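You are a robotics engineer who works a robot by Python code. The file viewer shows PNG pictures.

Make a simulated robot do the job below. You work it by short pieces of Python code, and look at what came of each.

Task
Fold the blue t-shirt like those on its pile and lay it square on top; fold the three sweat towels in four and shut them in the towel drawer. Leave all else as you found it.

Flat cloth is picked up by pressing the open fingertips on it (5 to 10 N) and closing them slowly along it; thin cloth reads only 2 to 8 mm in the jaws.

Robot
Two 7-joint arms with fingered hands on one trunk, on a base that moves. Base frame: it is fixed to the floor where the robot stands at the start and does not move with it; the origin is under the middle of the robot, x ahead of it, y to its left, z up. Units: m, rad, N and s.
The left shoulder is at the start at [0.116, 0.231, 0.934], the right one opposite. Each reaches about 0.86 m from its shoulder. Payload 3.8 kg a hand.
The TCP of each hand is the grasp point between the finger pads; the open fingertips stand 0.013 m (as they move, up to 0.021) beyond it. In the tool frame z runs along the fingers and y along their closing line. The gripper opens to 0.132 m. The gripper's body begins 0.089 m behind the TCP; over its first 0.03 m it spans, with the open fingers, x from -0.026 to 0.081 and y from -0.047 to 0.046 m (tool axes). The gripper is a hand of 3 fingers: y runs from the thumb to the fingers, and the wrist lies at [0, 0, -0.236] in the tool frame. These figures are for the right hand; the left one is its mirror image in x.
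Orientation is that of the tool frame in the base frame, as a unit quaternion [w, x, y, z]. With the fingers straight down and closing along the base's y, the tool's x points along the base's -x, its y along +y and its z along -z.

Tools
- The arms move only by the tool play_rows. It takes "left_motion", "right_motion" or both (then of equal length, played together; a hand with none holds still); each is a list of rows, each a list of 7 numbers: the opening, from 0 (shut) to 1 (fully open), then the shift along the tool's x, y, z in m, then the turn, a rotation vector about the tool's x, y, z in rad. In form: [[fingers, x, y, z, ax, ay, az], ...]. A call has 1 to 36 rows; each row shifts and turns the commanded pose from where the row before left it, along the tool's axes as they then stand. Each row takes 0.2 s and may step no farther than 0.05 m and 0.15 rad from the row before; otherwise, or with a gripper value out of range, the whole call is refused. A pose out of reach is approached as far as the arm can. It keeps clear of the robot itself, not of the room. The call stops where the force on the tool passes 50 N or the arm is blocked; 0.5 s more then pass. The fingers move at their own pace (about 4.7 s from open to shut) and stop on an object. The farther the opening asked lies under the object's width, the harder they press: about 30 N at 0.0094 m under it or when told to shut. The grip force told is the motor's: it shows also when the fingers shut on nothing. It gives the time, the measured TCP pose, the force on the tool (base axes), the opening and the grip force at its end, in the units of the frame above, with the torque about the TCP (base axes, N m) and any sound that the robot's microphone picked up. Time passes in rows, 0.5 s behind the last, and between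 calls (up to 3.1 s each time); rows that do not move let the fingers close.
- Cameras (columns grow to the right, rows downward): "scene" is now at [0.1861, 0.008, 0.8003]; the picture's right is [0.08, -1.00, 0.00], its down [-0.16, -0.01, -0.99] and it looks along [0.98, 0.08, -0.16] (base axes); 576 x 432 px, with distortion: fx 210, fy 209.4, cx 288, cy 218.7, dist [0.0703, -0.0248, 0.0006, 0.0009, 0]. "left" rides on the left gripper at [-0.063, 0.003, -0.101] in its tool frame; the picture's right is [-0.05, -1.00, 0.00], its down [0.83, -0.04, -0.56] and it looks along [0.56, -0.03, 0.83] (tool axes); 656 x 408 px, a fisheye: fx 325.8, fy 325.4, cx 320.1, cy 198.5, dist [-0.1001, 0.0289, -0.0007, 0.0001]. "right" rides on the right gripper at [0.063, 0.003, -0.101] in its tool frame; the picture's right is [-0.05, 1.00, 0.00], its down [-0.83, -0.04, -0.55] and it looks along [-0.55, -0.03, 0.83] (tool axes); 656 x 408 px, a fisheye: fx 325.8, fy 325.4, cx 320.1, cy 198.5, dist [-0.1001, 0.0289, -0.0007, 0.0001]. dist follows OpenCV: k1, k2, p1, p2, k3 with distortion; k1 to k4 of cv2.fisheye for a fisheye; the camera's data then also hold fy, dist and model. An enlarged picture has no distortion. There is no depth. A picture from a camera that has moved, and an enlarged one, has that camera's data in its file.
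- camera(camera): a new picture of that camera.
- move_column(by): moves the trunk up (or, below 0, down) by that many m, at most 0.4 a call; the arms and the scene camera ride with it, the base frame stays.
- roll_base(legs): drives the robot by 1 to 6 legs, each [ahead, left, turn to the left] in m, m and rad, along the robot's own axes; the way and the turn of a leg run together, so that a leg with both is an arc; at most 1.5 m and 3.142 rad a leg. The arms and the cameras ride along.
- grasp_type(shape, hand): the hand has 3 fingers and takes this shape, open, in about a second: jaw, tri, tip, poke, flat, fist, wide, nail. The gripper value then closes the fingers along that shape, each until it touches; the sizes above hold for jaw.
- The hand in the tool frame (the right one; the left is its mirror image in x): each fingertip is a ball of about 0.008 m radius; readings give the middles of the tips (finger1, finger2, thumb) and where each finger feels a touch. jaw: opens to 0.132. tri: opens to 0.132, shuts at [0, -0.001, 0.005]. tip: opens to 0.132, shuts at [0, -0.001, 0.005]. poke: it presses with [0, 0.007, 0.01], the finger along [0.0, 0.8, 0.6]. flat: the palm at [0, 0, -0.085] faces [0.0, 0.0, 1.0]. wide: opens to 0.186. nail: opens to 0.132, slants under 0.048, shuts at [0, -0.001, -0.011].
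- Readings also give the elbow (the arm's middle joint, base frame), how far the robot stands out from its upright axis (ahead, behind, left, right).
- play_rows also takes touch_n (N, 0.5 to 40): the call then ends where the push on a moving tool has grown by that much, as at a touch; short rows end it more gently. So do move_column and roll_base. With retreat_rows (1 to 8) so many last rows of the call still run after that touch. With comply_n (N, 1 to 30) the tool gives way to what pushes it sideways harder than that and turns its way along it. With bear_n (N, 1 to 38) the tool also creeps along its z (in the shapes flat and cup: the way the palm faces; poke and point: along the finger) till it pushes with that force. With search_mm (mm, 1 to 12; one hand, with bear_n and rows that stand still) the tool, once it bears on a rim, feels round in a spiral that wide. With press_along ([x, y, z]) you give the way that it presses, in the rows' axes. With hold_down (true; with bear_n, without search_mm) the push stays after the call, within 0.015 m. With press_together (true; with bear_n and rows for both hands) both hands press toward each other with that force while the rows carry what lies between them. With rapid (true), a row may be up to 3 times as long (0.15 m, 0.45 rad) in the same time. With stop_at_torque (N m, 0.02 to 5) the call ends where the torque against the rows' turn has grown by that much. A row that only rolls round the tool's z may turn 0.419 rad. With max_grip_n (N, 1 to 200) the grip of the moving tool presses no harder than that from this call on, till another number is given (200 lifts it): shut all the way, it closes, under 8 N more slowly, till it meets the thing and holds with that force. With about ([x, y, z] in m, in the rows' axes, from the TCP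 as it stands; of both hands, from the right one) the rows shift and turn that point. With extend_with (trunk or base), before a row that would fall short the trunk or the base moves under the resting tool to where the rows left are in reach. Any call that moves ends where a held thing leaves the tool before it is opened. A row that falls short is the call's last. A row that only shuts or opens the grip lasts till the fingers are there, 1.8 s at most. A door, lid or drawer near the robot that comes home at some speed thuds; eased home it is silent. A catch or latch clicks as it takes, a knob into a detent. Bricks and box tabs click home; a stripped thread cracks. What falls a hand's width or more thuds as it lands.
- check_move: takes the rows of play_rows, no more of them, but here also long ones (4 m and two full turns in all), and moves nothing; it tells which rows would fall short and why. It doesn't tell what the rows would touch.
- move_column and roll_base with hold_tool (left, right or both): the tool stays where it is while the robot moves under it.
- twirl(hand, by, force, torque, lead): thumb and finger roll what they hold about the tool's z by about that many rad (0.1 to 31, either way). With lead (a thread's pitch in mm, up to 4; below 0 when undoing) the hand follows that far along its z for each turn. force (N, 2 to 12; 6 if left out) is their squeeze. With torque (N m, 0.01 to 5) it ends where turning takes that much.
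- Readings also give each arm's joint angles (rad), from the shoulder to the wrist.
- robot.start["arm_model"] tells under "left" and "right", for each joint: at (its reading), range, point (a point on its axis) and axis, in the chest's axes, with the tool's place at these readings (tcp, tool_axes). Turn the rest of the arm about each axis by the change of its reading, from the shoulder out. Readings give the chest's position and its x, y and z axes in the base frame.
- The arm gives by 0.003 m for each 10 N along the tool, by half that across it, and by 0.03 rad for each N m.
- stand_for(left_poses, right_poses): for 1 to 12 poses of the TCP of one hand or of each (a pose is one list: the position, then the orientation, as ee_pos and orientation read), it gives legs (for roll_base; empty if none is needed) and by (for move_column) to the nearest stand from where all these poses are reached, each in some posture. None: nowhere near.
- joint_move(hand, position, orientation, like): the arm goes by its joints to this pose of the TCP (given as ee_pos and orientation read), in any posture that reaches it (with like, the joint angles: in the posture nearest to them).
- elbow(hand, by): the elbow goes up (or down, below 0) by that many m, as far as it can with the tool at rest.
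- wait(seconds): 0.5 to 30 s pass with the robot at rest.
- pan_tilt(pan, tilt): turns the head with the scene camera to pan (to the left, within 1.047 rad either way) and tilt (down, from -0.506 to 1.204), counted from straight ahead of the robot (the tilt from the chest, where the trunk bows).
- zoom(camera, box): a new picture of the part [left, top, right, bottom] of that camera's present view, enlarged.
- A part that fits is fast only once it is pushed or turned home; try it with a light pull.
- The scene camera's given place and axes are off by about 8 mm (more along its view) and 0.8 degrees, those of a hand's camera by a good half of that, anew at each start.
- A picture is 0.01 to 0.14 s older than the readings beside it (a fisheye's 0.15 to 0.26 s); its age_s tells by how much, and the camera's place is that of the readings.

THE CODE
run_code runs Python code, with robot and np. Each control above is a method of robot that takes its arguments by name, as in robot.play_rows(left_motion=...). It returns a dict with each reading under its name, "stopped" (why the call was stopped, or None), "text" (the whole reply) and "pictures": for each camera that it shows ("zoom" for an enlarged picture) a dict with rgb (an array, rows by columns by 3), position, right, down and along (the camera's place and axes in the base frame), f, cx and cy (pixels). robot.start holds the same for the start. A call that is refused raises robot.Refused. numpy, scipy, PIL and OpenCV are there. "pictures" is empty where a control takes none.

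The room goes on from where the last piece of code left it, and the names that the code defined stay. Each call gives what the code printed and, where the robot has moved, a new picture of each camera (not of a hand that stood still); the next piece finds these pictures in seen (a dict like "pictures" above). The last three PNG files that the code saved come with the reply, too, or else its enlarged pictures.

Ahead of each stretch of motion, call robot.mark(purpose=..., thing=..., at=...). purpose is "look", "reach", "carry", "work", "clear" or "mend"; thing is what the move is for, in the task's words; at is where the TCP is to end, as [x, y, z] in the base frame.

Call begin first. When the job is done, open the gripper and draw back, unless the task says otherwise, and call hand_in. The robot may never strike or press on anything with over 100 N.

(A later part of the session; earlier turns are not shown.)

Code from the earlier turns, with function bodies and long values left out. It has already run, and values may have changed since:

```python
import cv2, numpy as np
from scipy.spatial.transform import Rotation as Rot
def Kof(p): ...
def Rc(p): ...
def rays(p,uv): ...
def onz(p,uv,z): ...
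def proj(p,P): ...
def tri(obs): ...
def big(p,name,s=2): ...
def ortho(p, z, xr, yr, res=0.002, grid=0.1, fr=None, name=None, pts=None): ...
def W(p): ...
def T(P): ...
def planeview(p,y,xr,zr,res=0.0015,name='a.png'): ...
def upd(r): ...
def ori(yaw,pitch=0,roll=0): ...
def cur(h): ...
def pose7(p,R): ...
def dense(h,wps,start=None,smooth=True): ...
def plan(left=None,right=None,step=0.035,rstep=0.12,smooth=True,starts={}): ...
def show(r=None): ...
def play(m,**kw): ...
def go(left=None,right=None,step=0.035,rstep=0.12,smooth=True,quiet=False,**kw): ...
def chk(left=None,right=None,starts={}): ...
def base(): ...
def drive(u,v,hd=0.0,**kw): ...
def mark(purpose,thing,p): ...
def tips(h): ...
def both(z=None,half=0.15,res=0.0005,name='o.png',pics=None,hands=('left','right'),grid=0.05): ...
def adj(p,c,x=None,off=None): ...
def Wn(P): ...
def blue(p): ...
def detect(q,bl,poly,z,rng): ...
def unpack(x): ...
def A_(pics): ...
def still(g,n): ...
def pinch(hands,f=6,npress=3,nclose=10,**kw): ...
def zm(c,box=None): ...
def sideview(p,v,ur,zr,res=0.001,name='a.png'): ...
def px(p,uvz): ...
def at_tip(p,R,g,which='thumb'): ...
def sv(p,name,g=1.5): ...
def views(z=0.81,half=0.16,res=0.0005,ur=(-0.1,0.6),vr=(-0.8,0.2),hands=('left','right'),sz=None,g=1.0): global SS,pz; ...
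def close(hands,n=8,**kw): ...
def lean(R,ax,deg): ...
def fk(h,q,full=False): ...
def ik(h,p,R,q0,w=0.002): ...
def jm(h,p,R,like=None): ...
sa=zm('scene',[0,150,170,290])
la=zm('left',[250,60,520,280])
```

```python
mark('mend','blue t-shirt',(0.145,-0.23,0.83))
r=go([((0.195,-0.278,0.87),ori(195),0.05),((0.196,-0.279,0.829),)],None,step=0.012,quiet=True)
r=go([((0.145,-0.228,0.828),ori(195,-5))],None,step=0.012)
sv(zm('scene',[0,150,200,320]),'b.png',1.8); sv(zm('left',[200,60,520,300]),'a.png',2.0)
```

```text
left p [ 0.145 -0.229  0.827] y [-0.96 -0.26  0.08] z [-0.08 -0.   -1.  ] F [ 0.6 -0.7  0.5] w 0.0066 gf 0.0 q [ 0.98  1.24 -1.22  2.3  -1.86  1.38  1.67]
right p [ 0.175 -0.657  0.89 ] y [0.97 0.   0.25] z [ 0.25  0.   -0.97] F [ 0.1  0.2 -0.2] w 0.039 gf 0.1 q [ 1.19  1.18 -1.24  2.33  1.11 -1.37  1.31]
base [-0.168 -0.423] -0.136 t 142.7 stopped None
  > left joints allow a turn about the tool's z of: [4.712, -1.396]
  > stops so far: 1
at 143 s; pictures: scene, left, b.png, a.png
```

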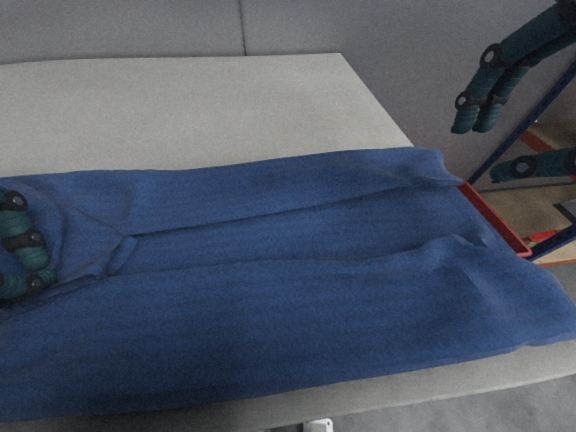

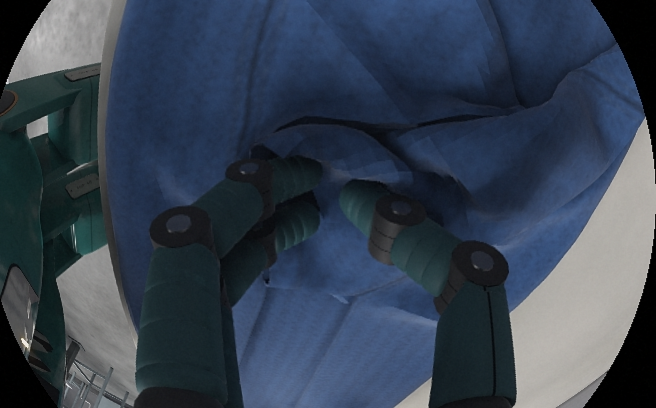

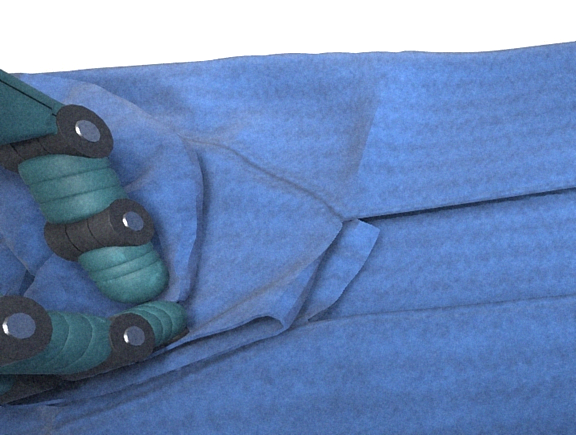

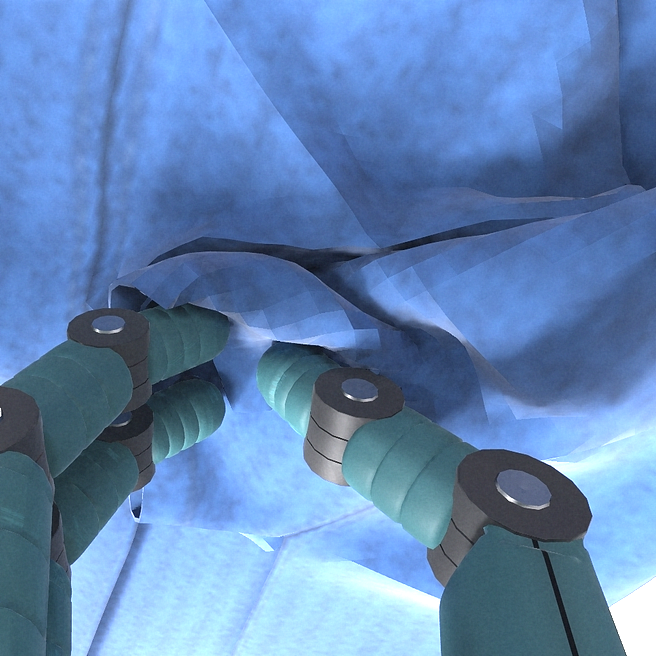

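```python
views(z=0.812,g=1.5,half=0.25,res=0.0006,hands=('left',))
```

```text
at 143 s; pictures: o1.png, o.png
```

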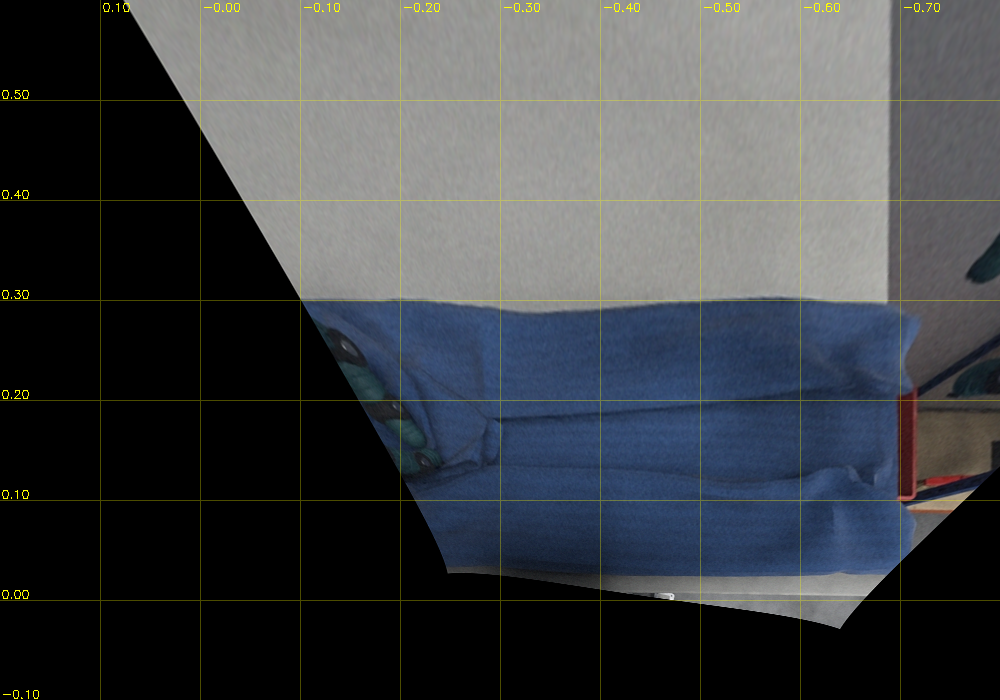

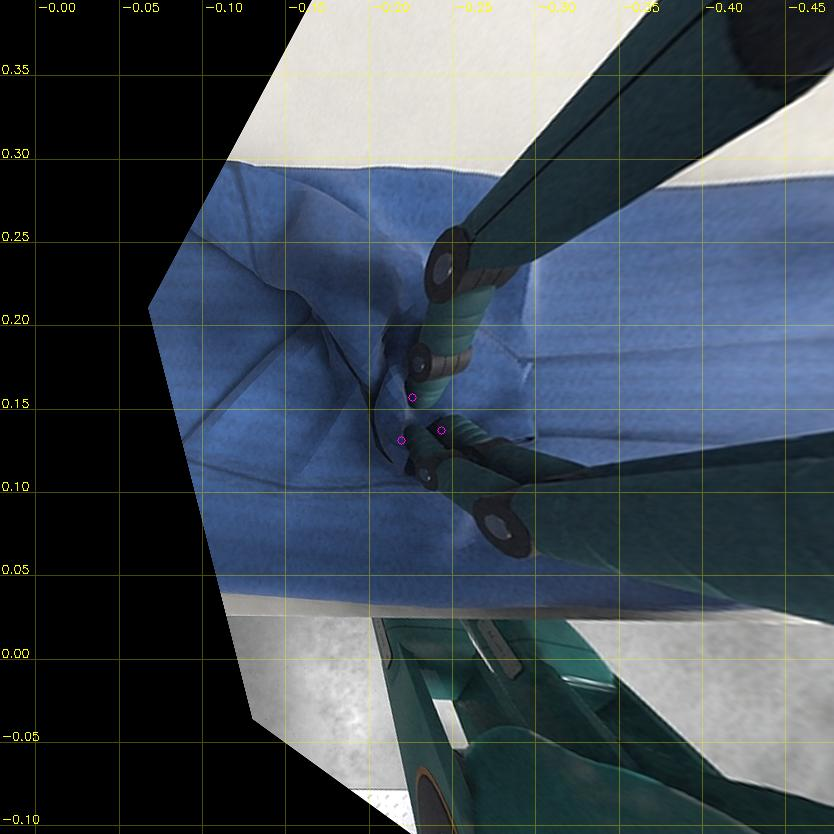

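```python
r=go([((0.143,-0.22,0.8305),),((0.132,-0.165,0.8305),)],None,step=0.01,quiet=True)
r=go([((0.135,-0.15,0.885),ori(200,0))],None,step=0.015)
r=upd(robot.pan_tilt(pan=0.55,tilt=0.95))
views(z=0.812,g=1.5,half=0.25,res=0.0006,hands=('left',))
```

```text
left p [ 0.135 -0.15   0.885] y [-0.94 -0.34  0.01] z [-0. -0. -1.] F [ 0.1 -0.3  0. ] w 0.0078 gf 0.0 q [ 0.96  1.64 -1.14  2.46 -1.75  1.24  1.59]
right p [ 0.175 -0.657  0.891] y [0.97 0.   0.25] z [ 0.25  0.   -0.97] F [ 0.1  0.  -0.2] w 0.039 gf 0.0 q [ 1.2   1.18 -1.23  2.33  1.11 -1.37  1.31]
base [-0.168 -0.423] -0.136 t 146.0 stopped None
  > left joints allow a turn about the tool's z of: [4.538, -1.396]
  > stops so far: 1
at 147 s; pictures: scene, left, o1.png, o.png
```

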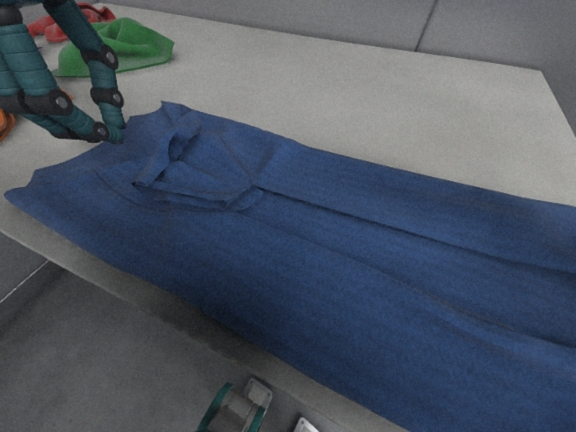

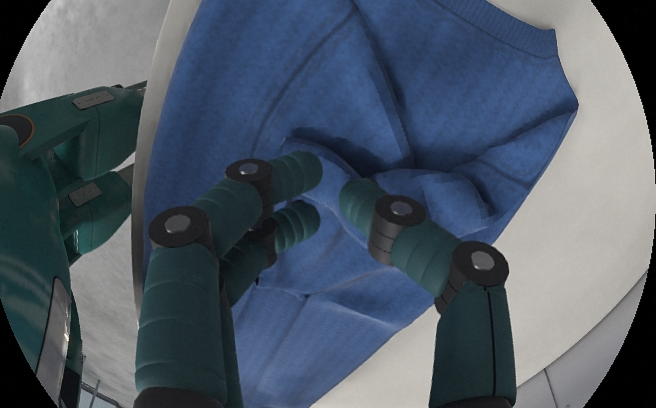

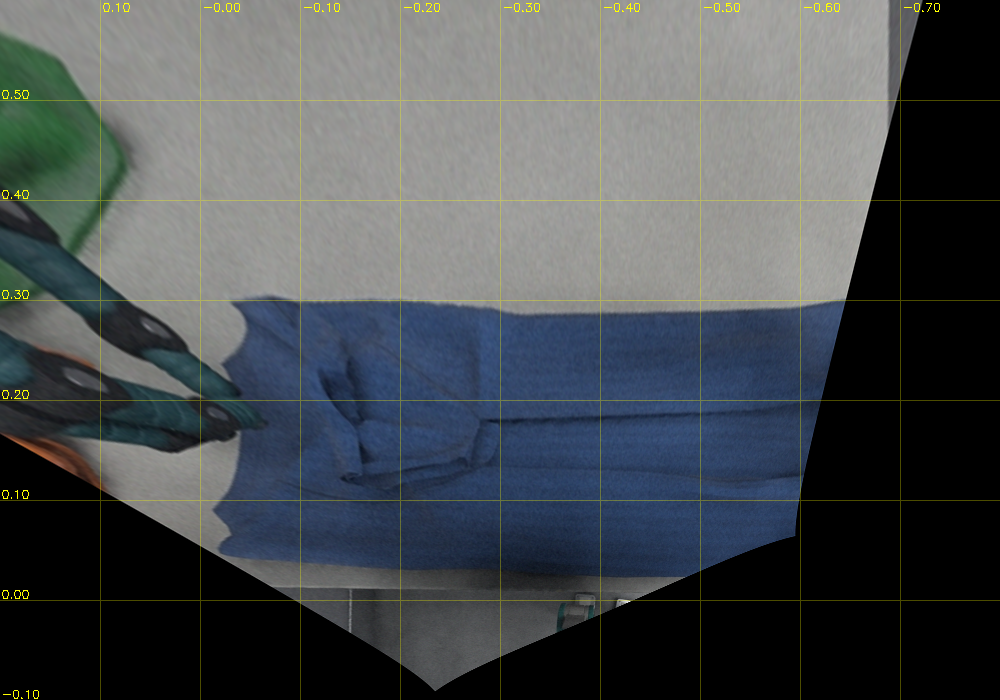

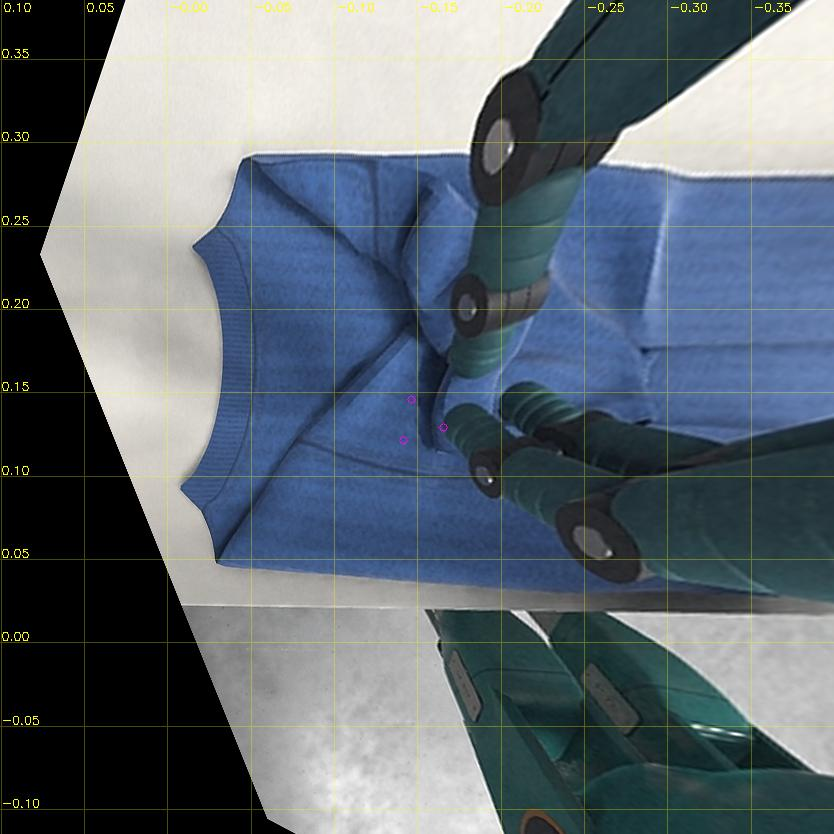

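```python
mark('work','blue t-shirt',(0.17,0.0,0.82))
r=go([((0.167,-0.068,0.86),ori(190),0.1),((0.167,-0.068,0.822),)],None,step=0.02,quiet=True)
m=plan([((0.170,0.002,0.822),)],None,0.012); m['left_motion']=still(0.1,3)+m['left_motion']
r=play(m,bear_n=3); show(r)
p,_=cur('left')
r=go([((p[0],p[1],0.87),),((0.19,-0.06,0.93),ori(180),0.3)],None,step=0.025)
r=upd(robot.pan_tilt(pan=0.0,tilt=0.95))
views(z=0.812,g=1.5,half=0.25,res=0.0007)
```

```text
left p [0.17  0.002 0.819] y [-0.98 -0.18 -0.  ] z [ 0.01 -0.   -1.  ] F [ 0.6 -1.6  2.7] w 0.0121 gf 0.0 q [ 0.71  1.81 -1.22  2.08 -1.66  0.88  0.84]
right p [ 0.175 -0.657  0.89 ] y [0.97 0.   0.26] z [ 0.26  0.   -0.97] F [-0.   0.1  0.1] w 0.039 gf 0.0 q [ 1.2   1.18 -1.23  2.33  1.11 -1.37  1.31]
base [-0.168 -0.423] -0.136 t 151.5 stopped None
  > left joints allow a turn about the tool's z of: [3.84, -2.094]
  > stops so far: 1
left p [ 0.19  -0.06   0.929] y [-1.  0. -0.] z [ 0.    0.01 -1.  ] F [ 0.2 -0.  -0.1] w 0.0378 gf 0.0 q [ 0.9   1.84 -1.01  2.22 -1.49  1.22  0.79]
right p [ 0.176 -0.657  0.891] y [0.97 0.   0.25] z [ 0.25  0.   -0.97] F [ 0.2  0.2 -0.1] w 0.039 gf 0.0 q [ 1.2   1.18 -1.23  2.33  1.11 -1.37  1.31]
base [-0.168 -0.423] -0.136 t 153.2 stopped None
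  > left joints allow a turn about the tool's z of: [3.665, -2.094]
  > stops so far: 1
at 155 s; pictures: scene, left, o1.png, o.png
```

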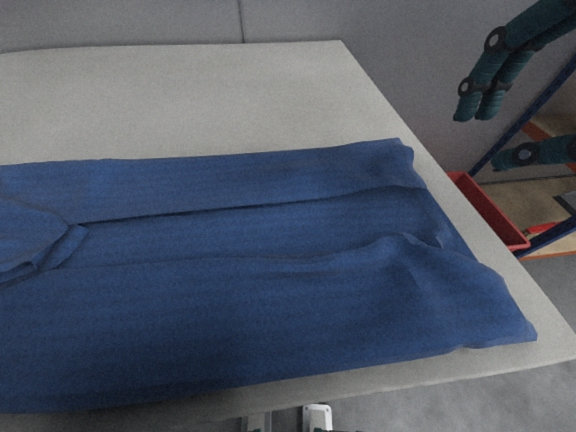

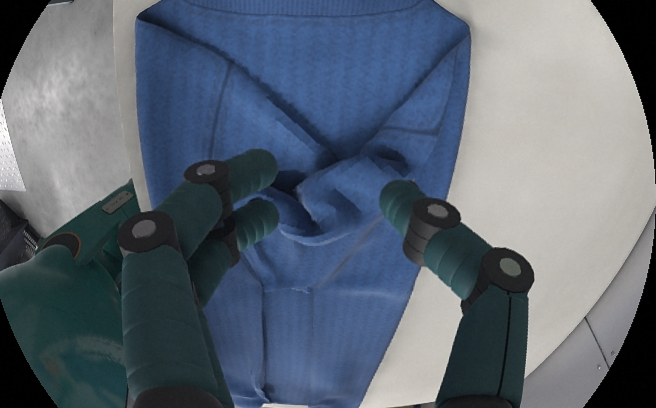

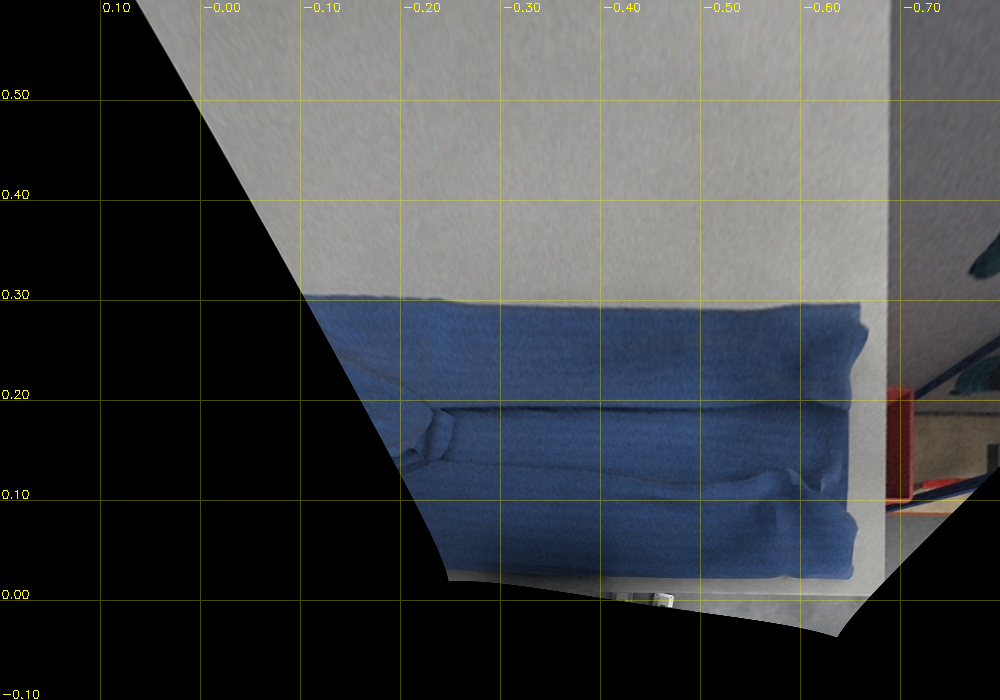

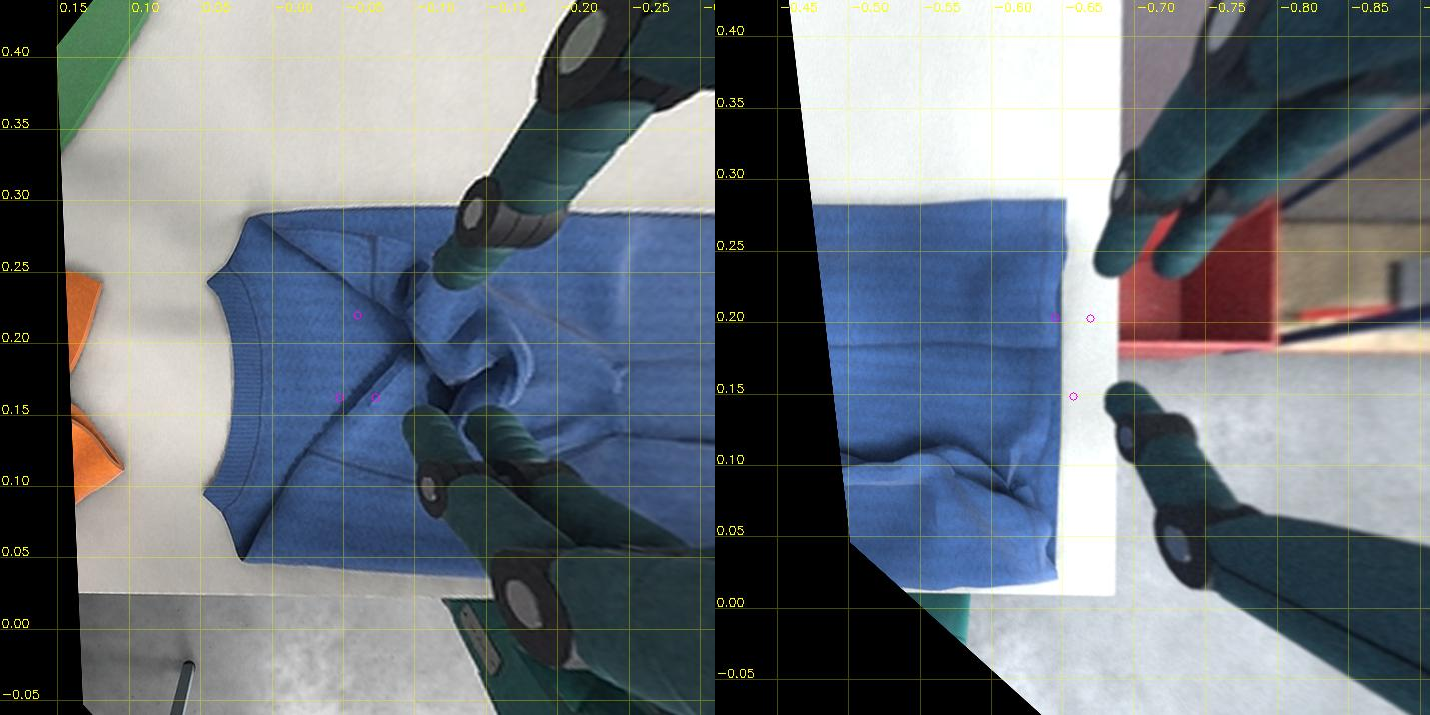

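```python
def rel(stand,p,R):
    b,a=base(); d=Rot.from_euler('z',a-np.radians(stand[2]))
    q=d.apply(np.array(p)-[stand[0],stand[1],0])+[b[0],b[1],0]; return (q,d*R)
def rows_long(h,wps):
    P,Rs,G=dense(h,wps); return [[float(G[i+1])]+list(map(float,Rs[i].inv().apply(P[i+1]-P[i])))+list(map(float,(Rs[i].inv()*Rs[i+1]).as_rotvec())) for i in range(len(P)-1)]
def vchk(seq):
    L=[rel(s,*l) for s,l,r in seq if l is not None]; R=[rel(s,*r) for s,l,r in seq if r is not None]
    m={}
    if L: m['left_motion']=rows_long('left',L)
    if R: m['right_motion']=rows_long('right',R)
    t=robot.check_move(**m)['text']; return ' | '.join(l for l in t.split('\n') if 'fingertips' not in l)
for yl,yr in[(270,90),(90,90),(270,-90)]:
  for st in[(-0.30,-0.50,-30),(-0.29,-0.48,-25),(-0.30,-0.45,-35)]:
    st2=(st[0],st[1]+0.62,st[2])
    seq=[(st,((0.25,-0.55,0.95),ori((180+yl)/2)),((0.06,-0.66,0.92),ori(yr/2))),
         (st,((0.25,-0.635,0.816),ori(yl)),((0.06,-0.635,0.816),ori(yr))),
         (st,((0.25,-0.58,0.95),ori(yl,0,-15)),((0.06,-0.58,0.95),ori(yr,0,-15))),
         (st2,((0.26,0.0,0.85),ori(yl,0,-45)),((0.08,0.0,0.85),ori(yr,0,-45)))]
    print(yl,yr,st,vchk(seq))
```

```text
270 90 (-0.3, -0.5, -30) every row is in reach
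270 90 (-0.29, -0.48, -25) every row is in reach
270 90 (-0.3, -0.45, -35) every row is in reach
90 90 (-0.3, -0.5, -30) every row is in reach
90 90 (-0.29, -0.48, -25) every row is in reach
90 90 (-0.3, -0.45, -35) every row is in reach
270 -90 (-0.3, -0.5, -30) every row is in reach
270 -90 (-0.29, -0.48, -25) every row is in reach
270 -90 (-0.3, -0.45, -35) every row is in reach
at 155 s; pictures: scene
```

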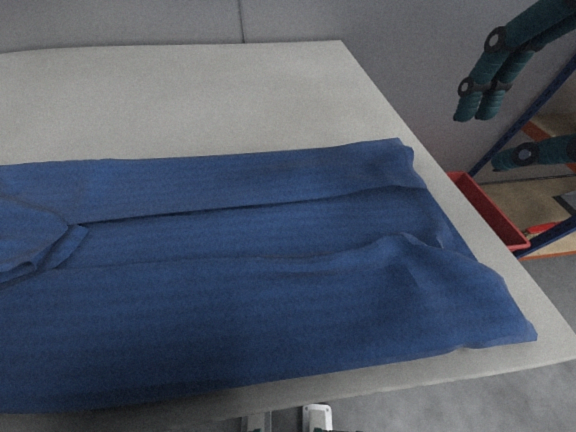

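```python
mark('reach','blue t-shirt',(0.25,-0.637,0.86))
r=drive(-0.30,-0.48,np.radians(-28))
Lw=[((0.25,-0.50,0.93),ori(125),0.27),((0.25,-0.637,0.86),ori(90),0.27)]; Rw=[((0.03,-0.70,0.90),ori(-60),0.27),((0.058,-0.635,0.865),ori(-90),0.27)]
m=plan(Lw,Rw); t=robot.check_move(**m)['text']; print(t)
if 'every row' in t:
    r=play(m); show(r)
    r=upd(robot.pan_tilt(pan=0.2,tilt=0.75))
    views(z=0.81,g=1.4,half=0.12,res=0.0004)
```

```text
left p [ 0.161 -0.265  0.929] y [-0.94  0.35 -0.  ] z [ 0.    0.01 -1.  ] F [ 0.1 -0.6  0.3] w 0.0378 gf 0.1 q [ 0.9   1.84 -1.01  2.22 -1.49  1.21  0.79]
right p [-0.061 -0.819  0.89 ] y [ 0.91 -0.34  0.26] z [ 0.24 -0.08 -0.97] F [0. 0. 0.] w 0.039 gf 0.0 q [ 1.2   1.18 -1.23  2.33  1.11 -1.37  1.31]
base [-0.298 -0.48 ] -0.492 t 156.4 stopped None
  > stops so far: 1
every row is in reach
left fingertips at the last pose, as now bent (base frame): [[0.675, -0.658, 0.854], [0.652, -0.651, 0.854], [0.647, -0.709, 0.856]]
right fingertips at the last pose, as now bent (base frame): [[0.475, -0.656, 0.86], [0.452, -0.649, 0.86], [0.479, -0.598, 0.861]]
left p [ 0.25  -0.637  0.861] y [0. 1. 0.] z [-0.  0. -1.] F [ 0.2 -0.4  0.3] w 0.0374 gf 0.0 q [ 1.38  0.58 -1.18  1.12 -1.76  1.49 -0.29]
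right p [ 0.058 -0.635  0.865] y [ 0. -1.  0.] z [ 0. -0. -1.] F [ 0.1 -0.2  0.2] w 0.0351 gf 0.1 q [ 1.34  0.4  -1.2   1.65  1.26 -1.62  2.55]
base [-0.298 -0.481] -0.492 t 159.5 stopped None
  > left joints allow a turn about the tool's z of: [2.618, -3.316]
  > right joints allow a turn about the tool's z of: [0.698, -5.585]
  > stops so far: 1
at 161 s; pictures: scene, right, left, o1.png, o.png
```

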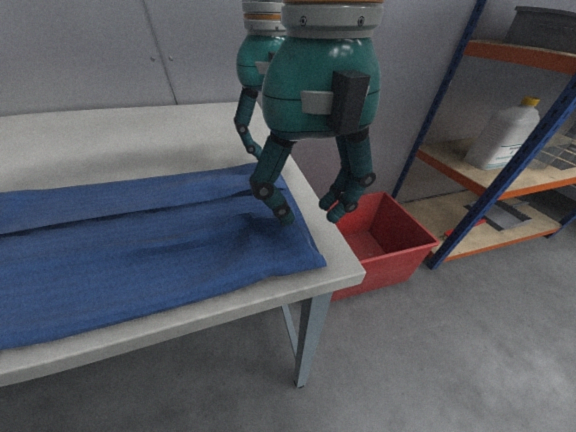

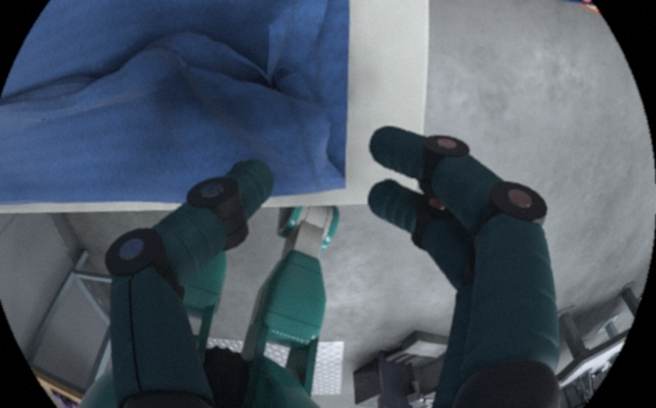

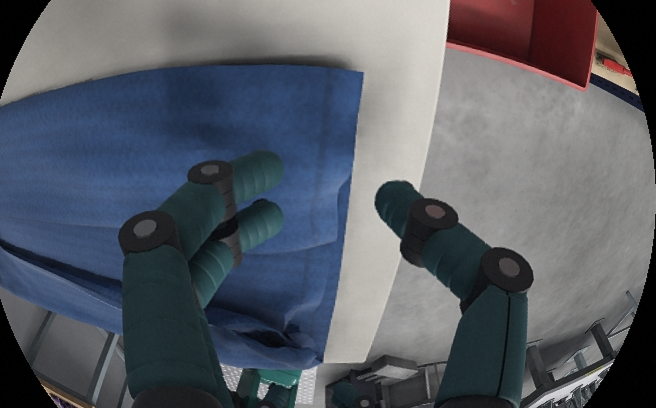

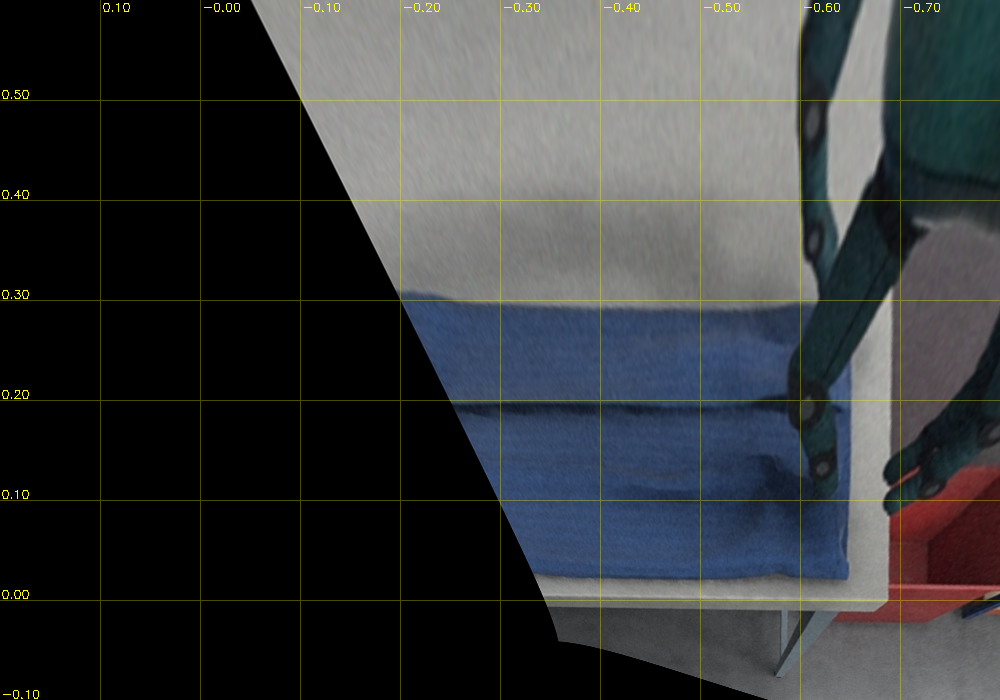

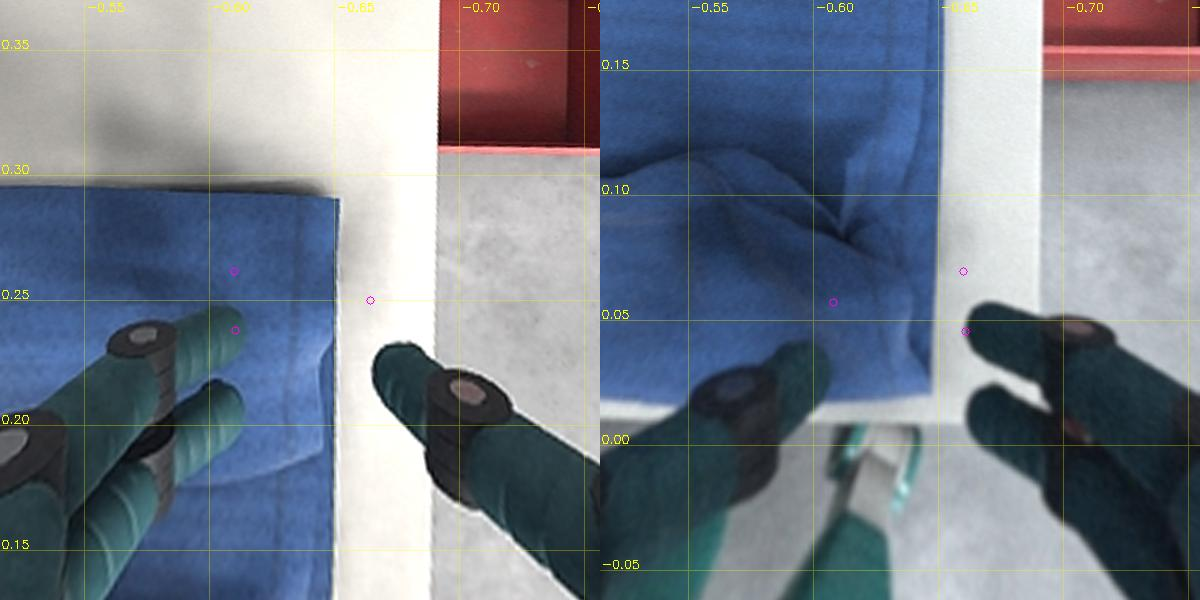

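```python
r=go([((0.252,-0.638,0.823),)],[((0.055,-0.636,0.820),)],step=0.014,quiet=True)
r=pinch(['left','right'],f=6,npress=5,nclose=9,max_grip_n=18)
r=go([((0.252,-0.62,0.875),)],[((0.055,-0.618,0.872),)],step=0.015)
sv(zm('left',[150,20,500,380]),'a.png',1.7); sv(zm('right',[150,0,500,340]),'b.png',1.7)
```

```text
left p [ 0.252 -0.639  0.819] y [0. 1. 0.] z [ 0.  0. -1.] F [0.2 0.9 5.4] w 0.0055 gf 18.0 q [ 1.34  0.52 -1.21  1.03 -1.8   1.42 -0.32]
right p [ 0.055 -0.635  0.813] y [ 0. -1.  0.] z [ 0.  0. -1.] F [-0.1  0.5  6.4] w 0.0094 gf 17.7 q [ 1.26  0.37 -1.25  1.6   1.18 -1.55  2.52]
base [-0.298 -0.481] -0.492 t 168.1 stopped None
  > left_mean force: [0.14, 0.33, 5.41]
  > right_mean force: [0.04, 0.05, 5.11]
  > left joints allow a turn about the tool's z of: [2.618, -3.316]
  > right joints allow a turn about the tool's z of: [0.873, -5.585]
  > stops so far: 1
left p [ 0.253 -0.619  0.873] y [0. 1. 0.] z [ 0.  0. -1.] F [-0.  -0.2 -0.1] w 0.0051 gf 18.0 q [ 1.38  0.64 -1.17  1.2  -1.75  1.5  -0.27]
right p [ 0.055 -0.619  0.87 ] y [ 0. -1.  0.] z [ 0. -0. -1.] F [ 0.1 -0.5 -0.2] w 0.0074 gf 18.3 q [ 1.34  0.36 -1.18  1.66  1.25 -1.66  2.58]
base [-0.298 -0.481] -0.492 t 169.6 stopped None
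  > left joints allow a turn about the tool's z of: [2.618, -3.316]
  > right joints allow a turn about the tool's z of: [0.524, -5.585]
  > stops so far: 1
at 170 s; pictures: scene, right, left, a.png, b.png
```

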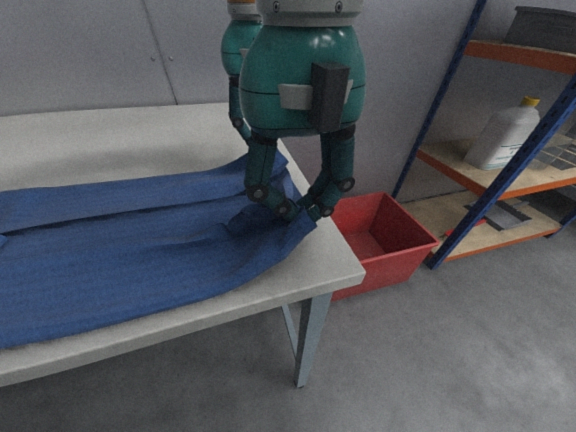

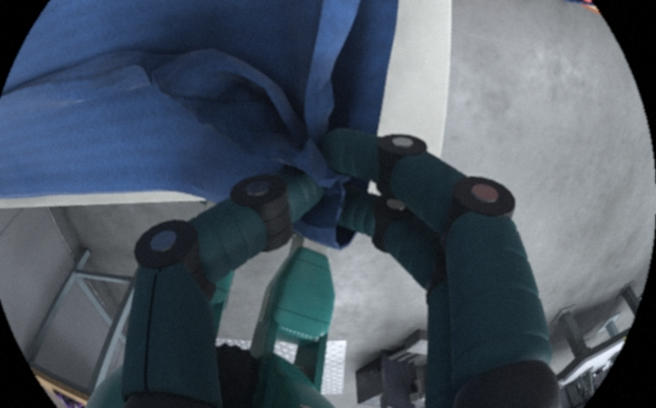

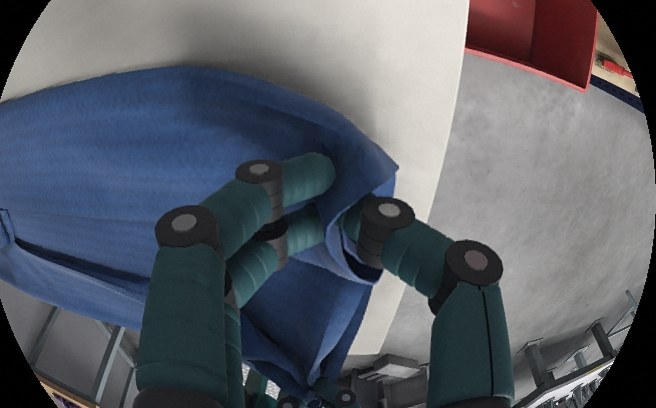

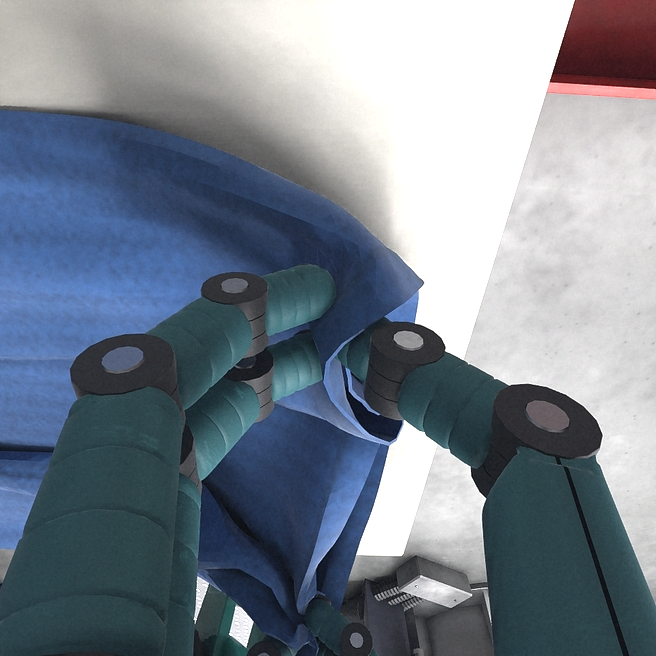

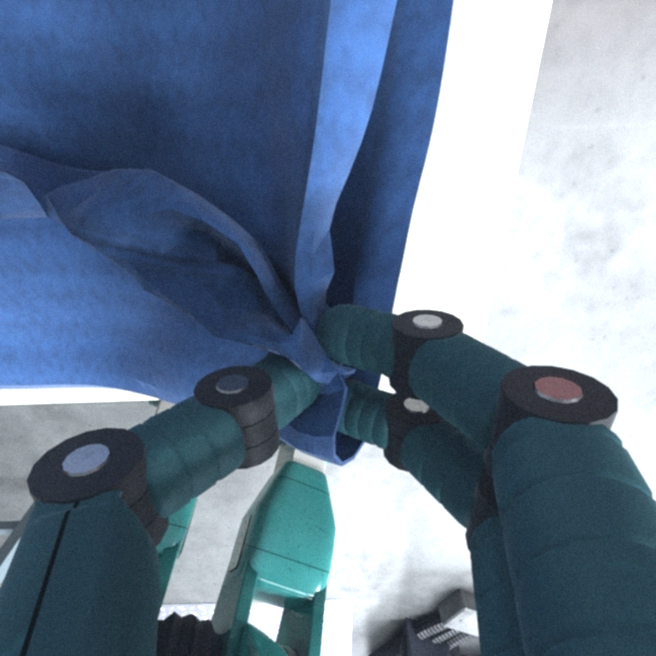

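```python
st=(-0.298,-0.481,-28.2)
for rl in(-30,-40):
  for dv,hd,uu in[(0.50,-28.2,-0.298)]:
    st2=(uu,st[1]+dv,hd)
    seq=[(st,((0.253,-0.595,0.97),ori(90,0,-20)),((0.055,-0.595,0.97),ori(-90,0,-20))),
         (st2,((0.26,-0.04,0.92),ori(90,0,rl*0.8)),((0.065,-0.04,0.92),ori(-90,0,rl*0.8))),
         (st2,((0.262,-0.005,0.85),ori(90,0,rl)),((0.07,-0.005,0.85),ori(-90,0,rl))),
         (st2,((0.262,0.06,0.85),ori(90,0,rl*0.4)),((0.07,0.06,0.85),ori(-90,0,rl*0.4)))]
    print(rl,st2,vchk(seq))
```

```text
-30 (-0.298, 0.019000000000000017, -28.2) every row is in reach
-40 (-0.298, 0.019000000000000017, -28.2) right hand would fall short: row 3 (row 3: the arm would meet the robot's body; short by 0.011 m and 0.017 rad; the last pose is in reach with the trunk moved by -0.2 m; with extend_with the robot looks for a place from which the rows are in reach)
at 170 s; pictures: scene
```

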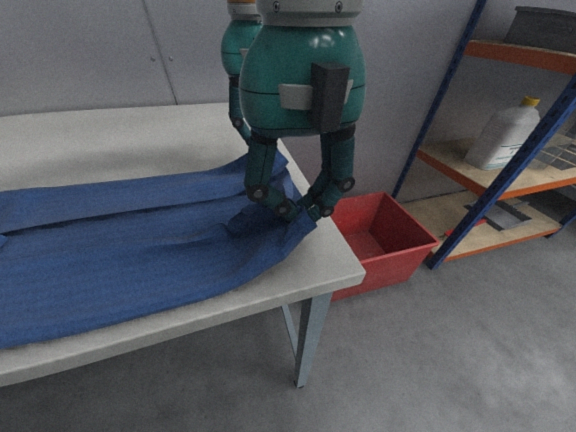

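```python
mark('work','blue t-shirt',(0.26,-0.01,0.85))
r=go([((0.254,-0.545,0.965),ori(90,0,-15))],[((0.056,-0.545,0.962),ori(-90,0,-15))],step=0.022)
r=drive(-0.298,-0.01,np.radians(-28.2))
views(z=0.812,g=1.4,half=0.25,res=0.0007,vr=(-0.6,0.4))
```

```text
left p [ 0.253 -0.544  0.964] y [-0.    0.97 -0.26] z [-0.   -0.26 -0.97] F [ 0.3 -0.  -0.2] w 0.0051 gf 18.1 q [ 1.26  1.06 -0.96  1.64 -1.58  1.42 -0.27]
right p [ 0.056 -0.545  0.962] y [ 0.   -0.97  0.26] z [-0.   -0.26 -0.97] F [-0.   0.1 -0.3] w 0.0074 gf 17.8 q [ 1.77  0.12 -1.31  1.5   1.5  -1.77  2.8 ]
base [-0.298 -0.481] -0.492 t 172.0 stopped None
  > left joints allow a turn about the tool's z of: [2.618, -3.142]
  > right joints allow a turn about the tool's z of: [0.175, -5.76]
  > stops so far: 1
left p [ 0.257 -0.069  0.964] y [-0.01  0.97 -0.26] z [-0.   -0.26 -0.97] F [-0.1 -0.3  0.1] w 0.0051 gf 18.2 q [ 1.26  1.06 -0.96  1.64 -1.58  1.42 -0.27]
right p [ 0.059 -0.072  0.962] y [ 0.01 -0.97  0.26] z [ 0.   -0.26 -0.97] F [ 0.1 -0.2 -0.3] w 0.0074 gf 18.2 q [ 1.77  0.12 -1.31  1.5   1.5  -1.77  2.8 ]
base [-0.3   -0.007] -0.487 t 176.3 stopped None
  > stops so far: 1
at 177 s; pictures: scene, right, left, o1.png, o.png
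```

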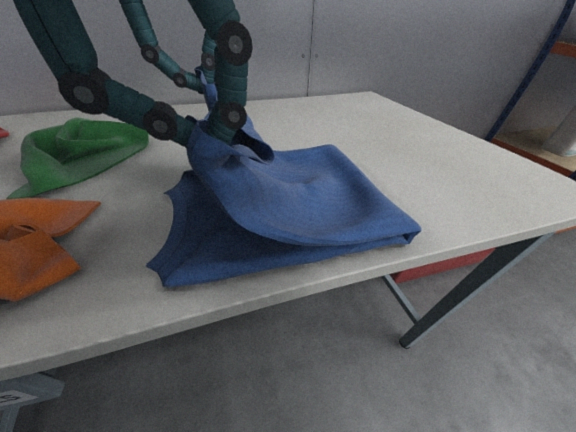

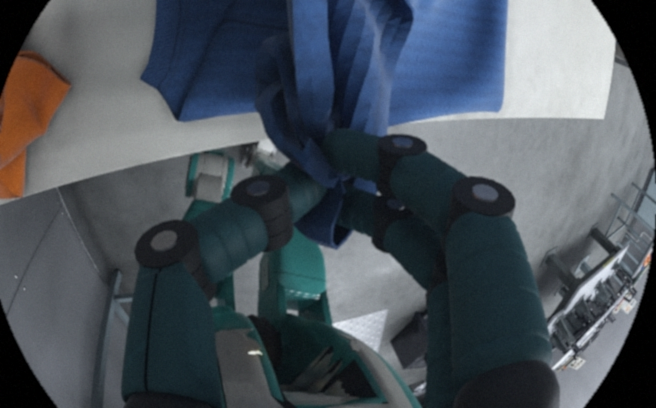

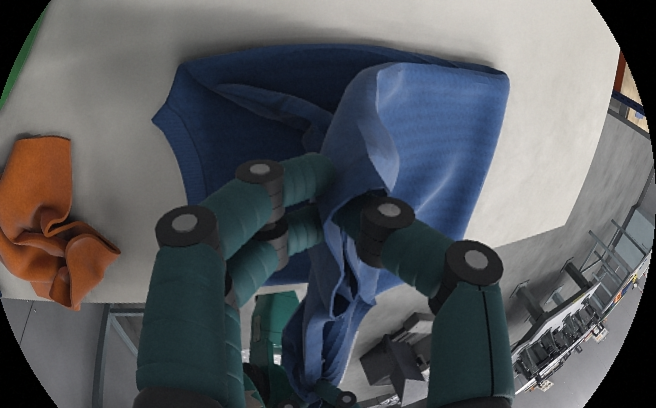

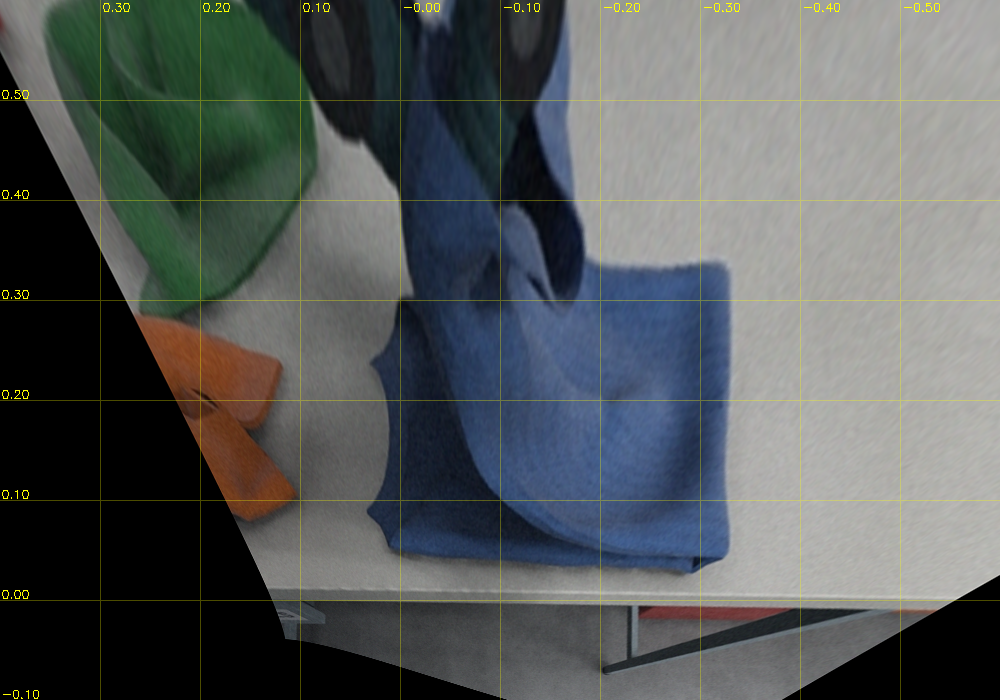

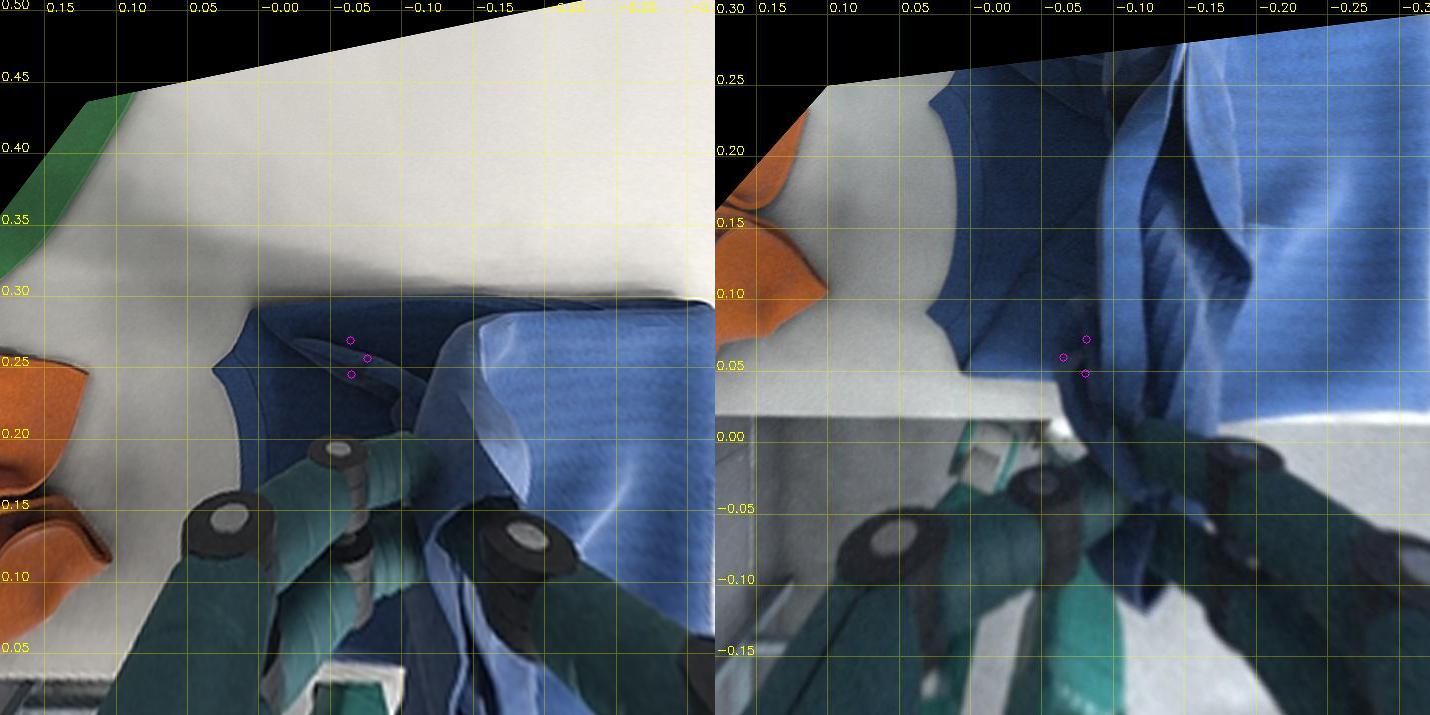

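```python
for rl,yw in[(-35,-85),(-28,-85),(-20,-82)]:
    Lw=[((0.264,-0.035,0.915),ori(90,0,-25)),((0.269,-0.008,0.846),ori(90,0,-40))]; Rw=[((0.067,-0.037,0.913),ori(yw,0,rl*0.7)),((0.072,-0.010,0.846),ori(yw,0,rl))]
    m=plan(Lw,Rw,0.018); t=robot.check_move(**m)['text']; print(t.split('\n')[0])
    if 'every row' in t: break
if 'every row' in t:
    r=play(m); show(r)
    r=upd(robot.pan_tilt(pan=0.3,tilt=0.8))
    views(z=0.825,g=1.4,half=0.2,res=0.0006,vr=(-0.6,0.4))
```

```text
right hand would fall short: row 8 (row 8: joint 2 at its end (1 is at the shoulder); short by 0.011 m and 0.035 rad; the last pose is in reach with the trunk moved by -0.05 m; with extend_with the robot looks for a place from which the rows are in reach)
every row is in reach
left p [ 0.269 -0.008  0.846] y [ 0.    0.77 -0.64] z [ 0.   -0.64 -0.77] F [ 0.3 -0.3  0.4] w 0.0051 gf 17.7 q [ 0.7   1.2  -0.78  1.63 -1.38  0.84 -0.8 ]
right p [ 0.072 -0.009  0.846] y [ 0.09 -0.88  0.47] z [ 0.   -0.47 -0.88] F [-0.  -0.6  0.3] w 0.0074 gf 17.6 q [ 1.7  -0.34 -1.55  0.94  1.35 -1.73  2.62]
base [-0.3   -0.007] -0.487 t 179.4 stopped None
  > left joints allow a turn about the tool's z of: [2.094, -5.236]
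  > right joints allow a turn about the tool's z of: [0.349, -5.585]
  > stops so far: 1
at 181 s; pictures: scene, right, left, o1.png, o.png
```

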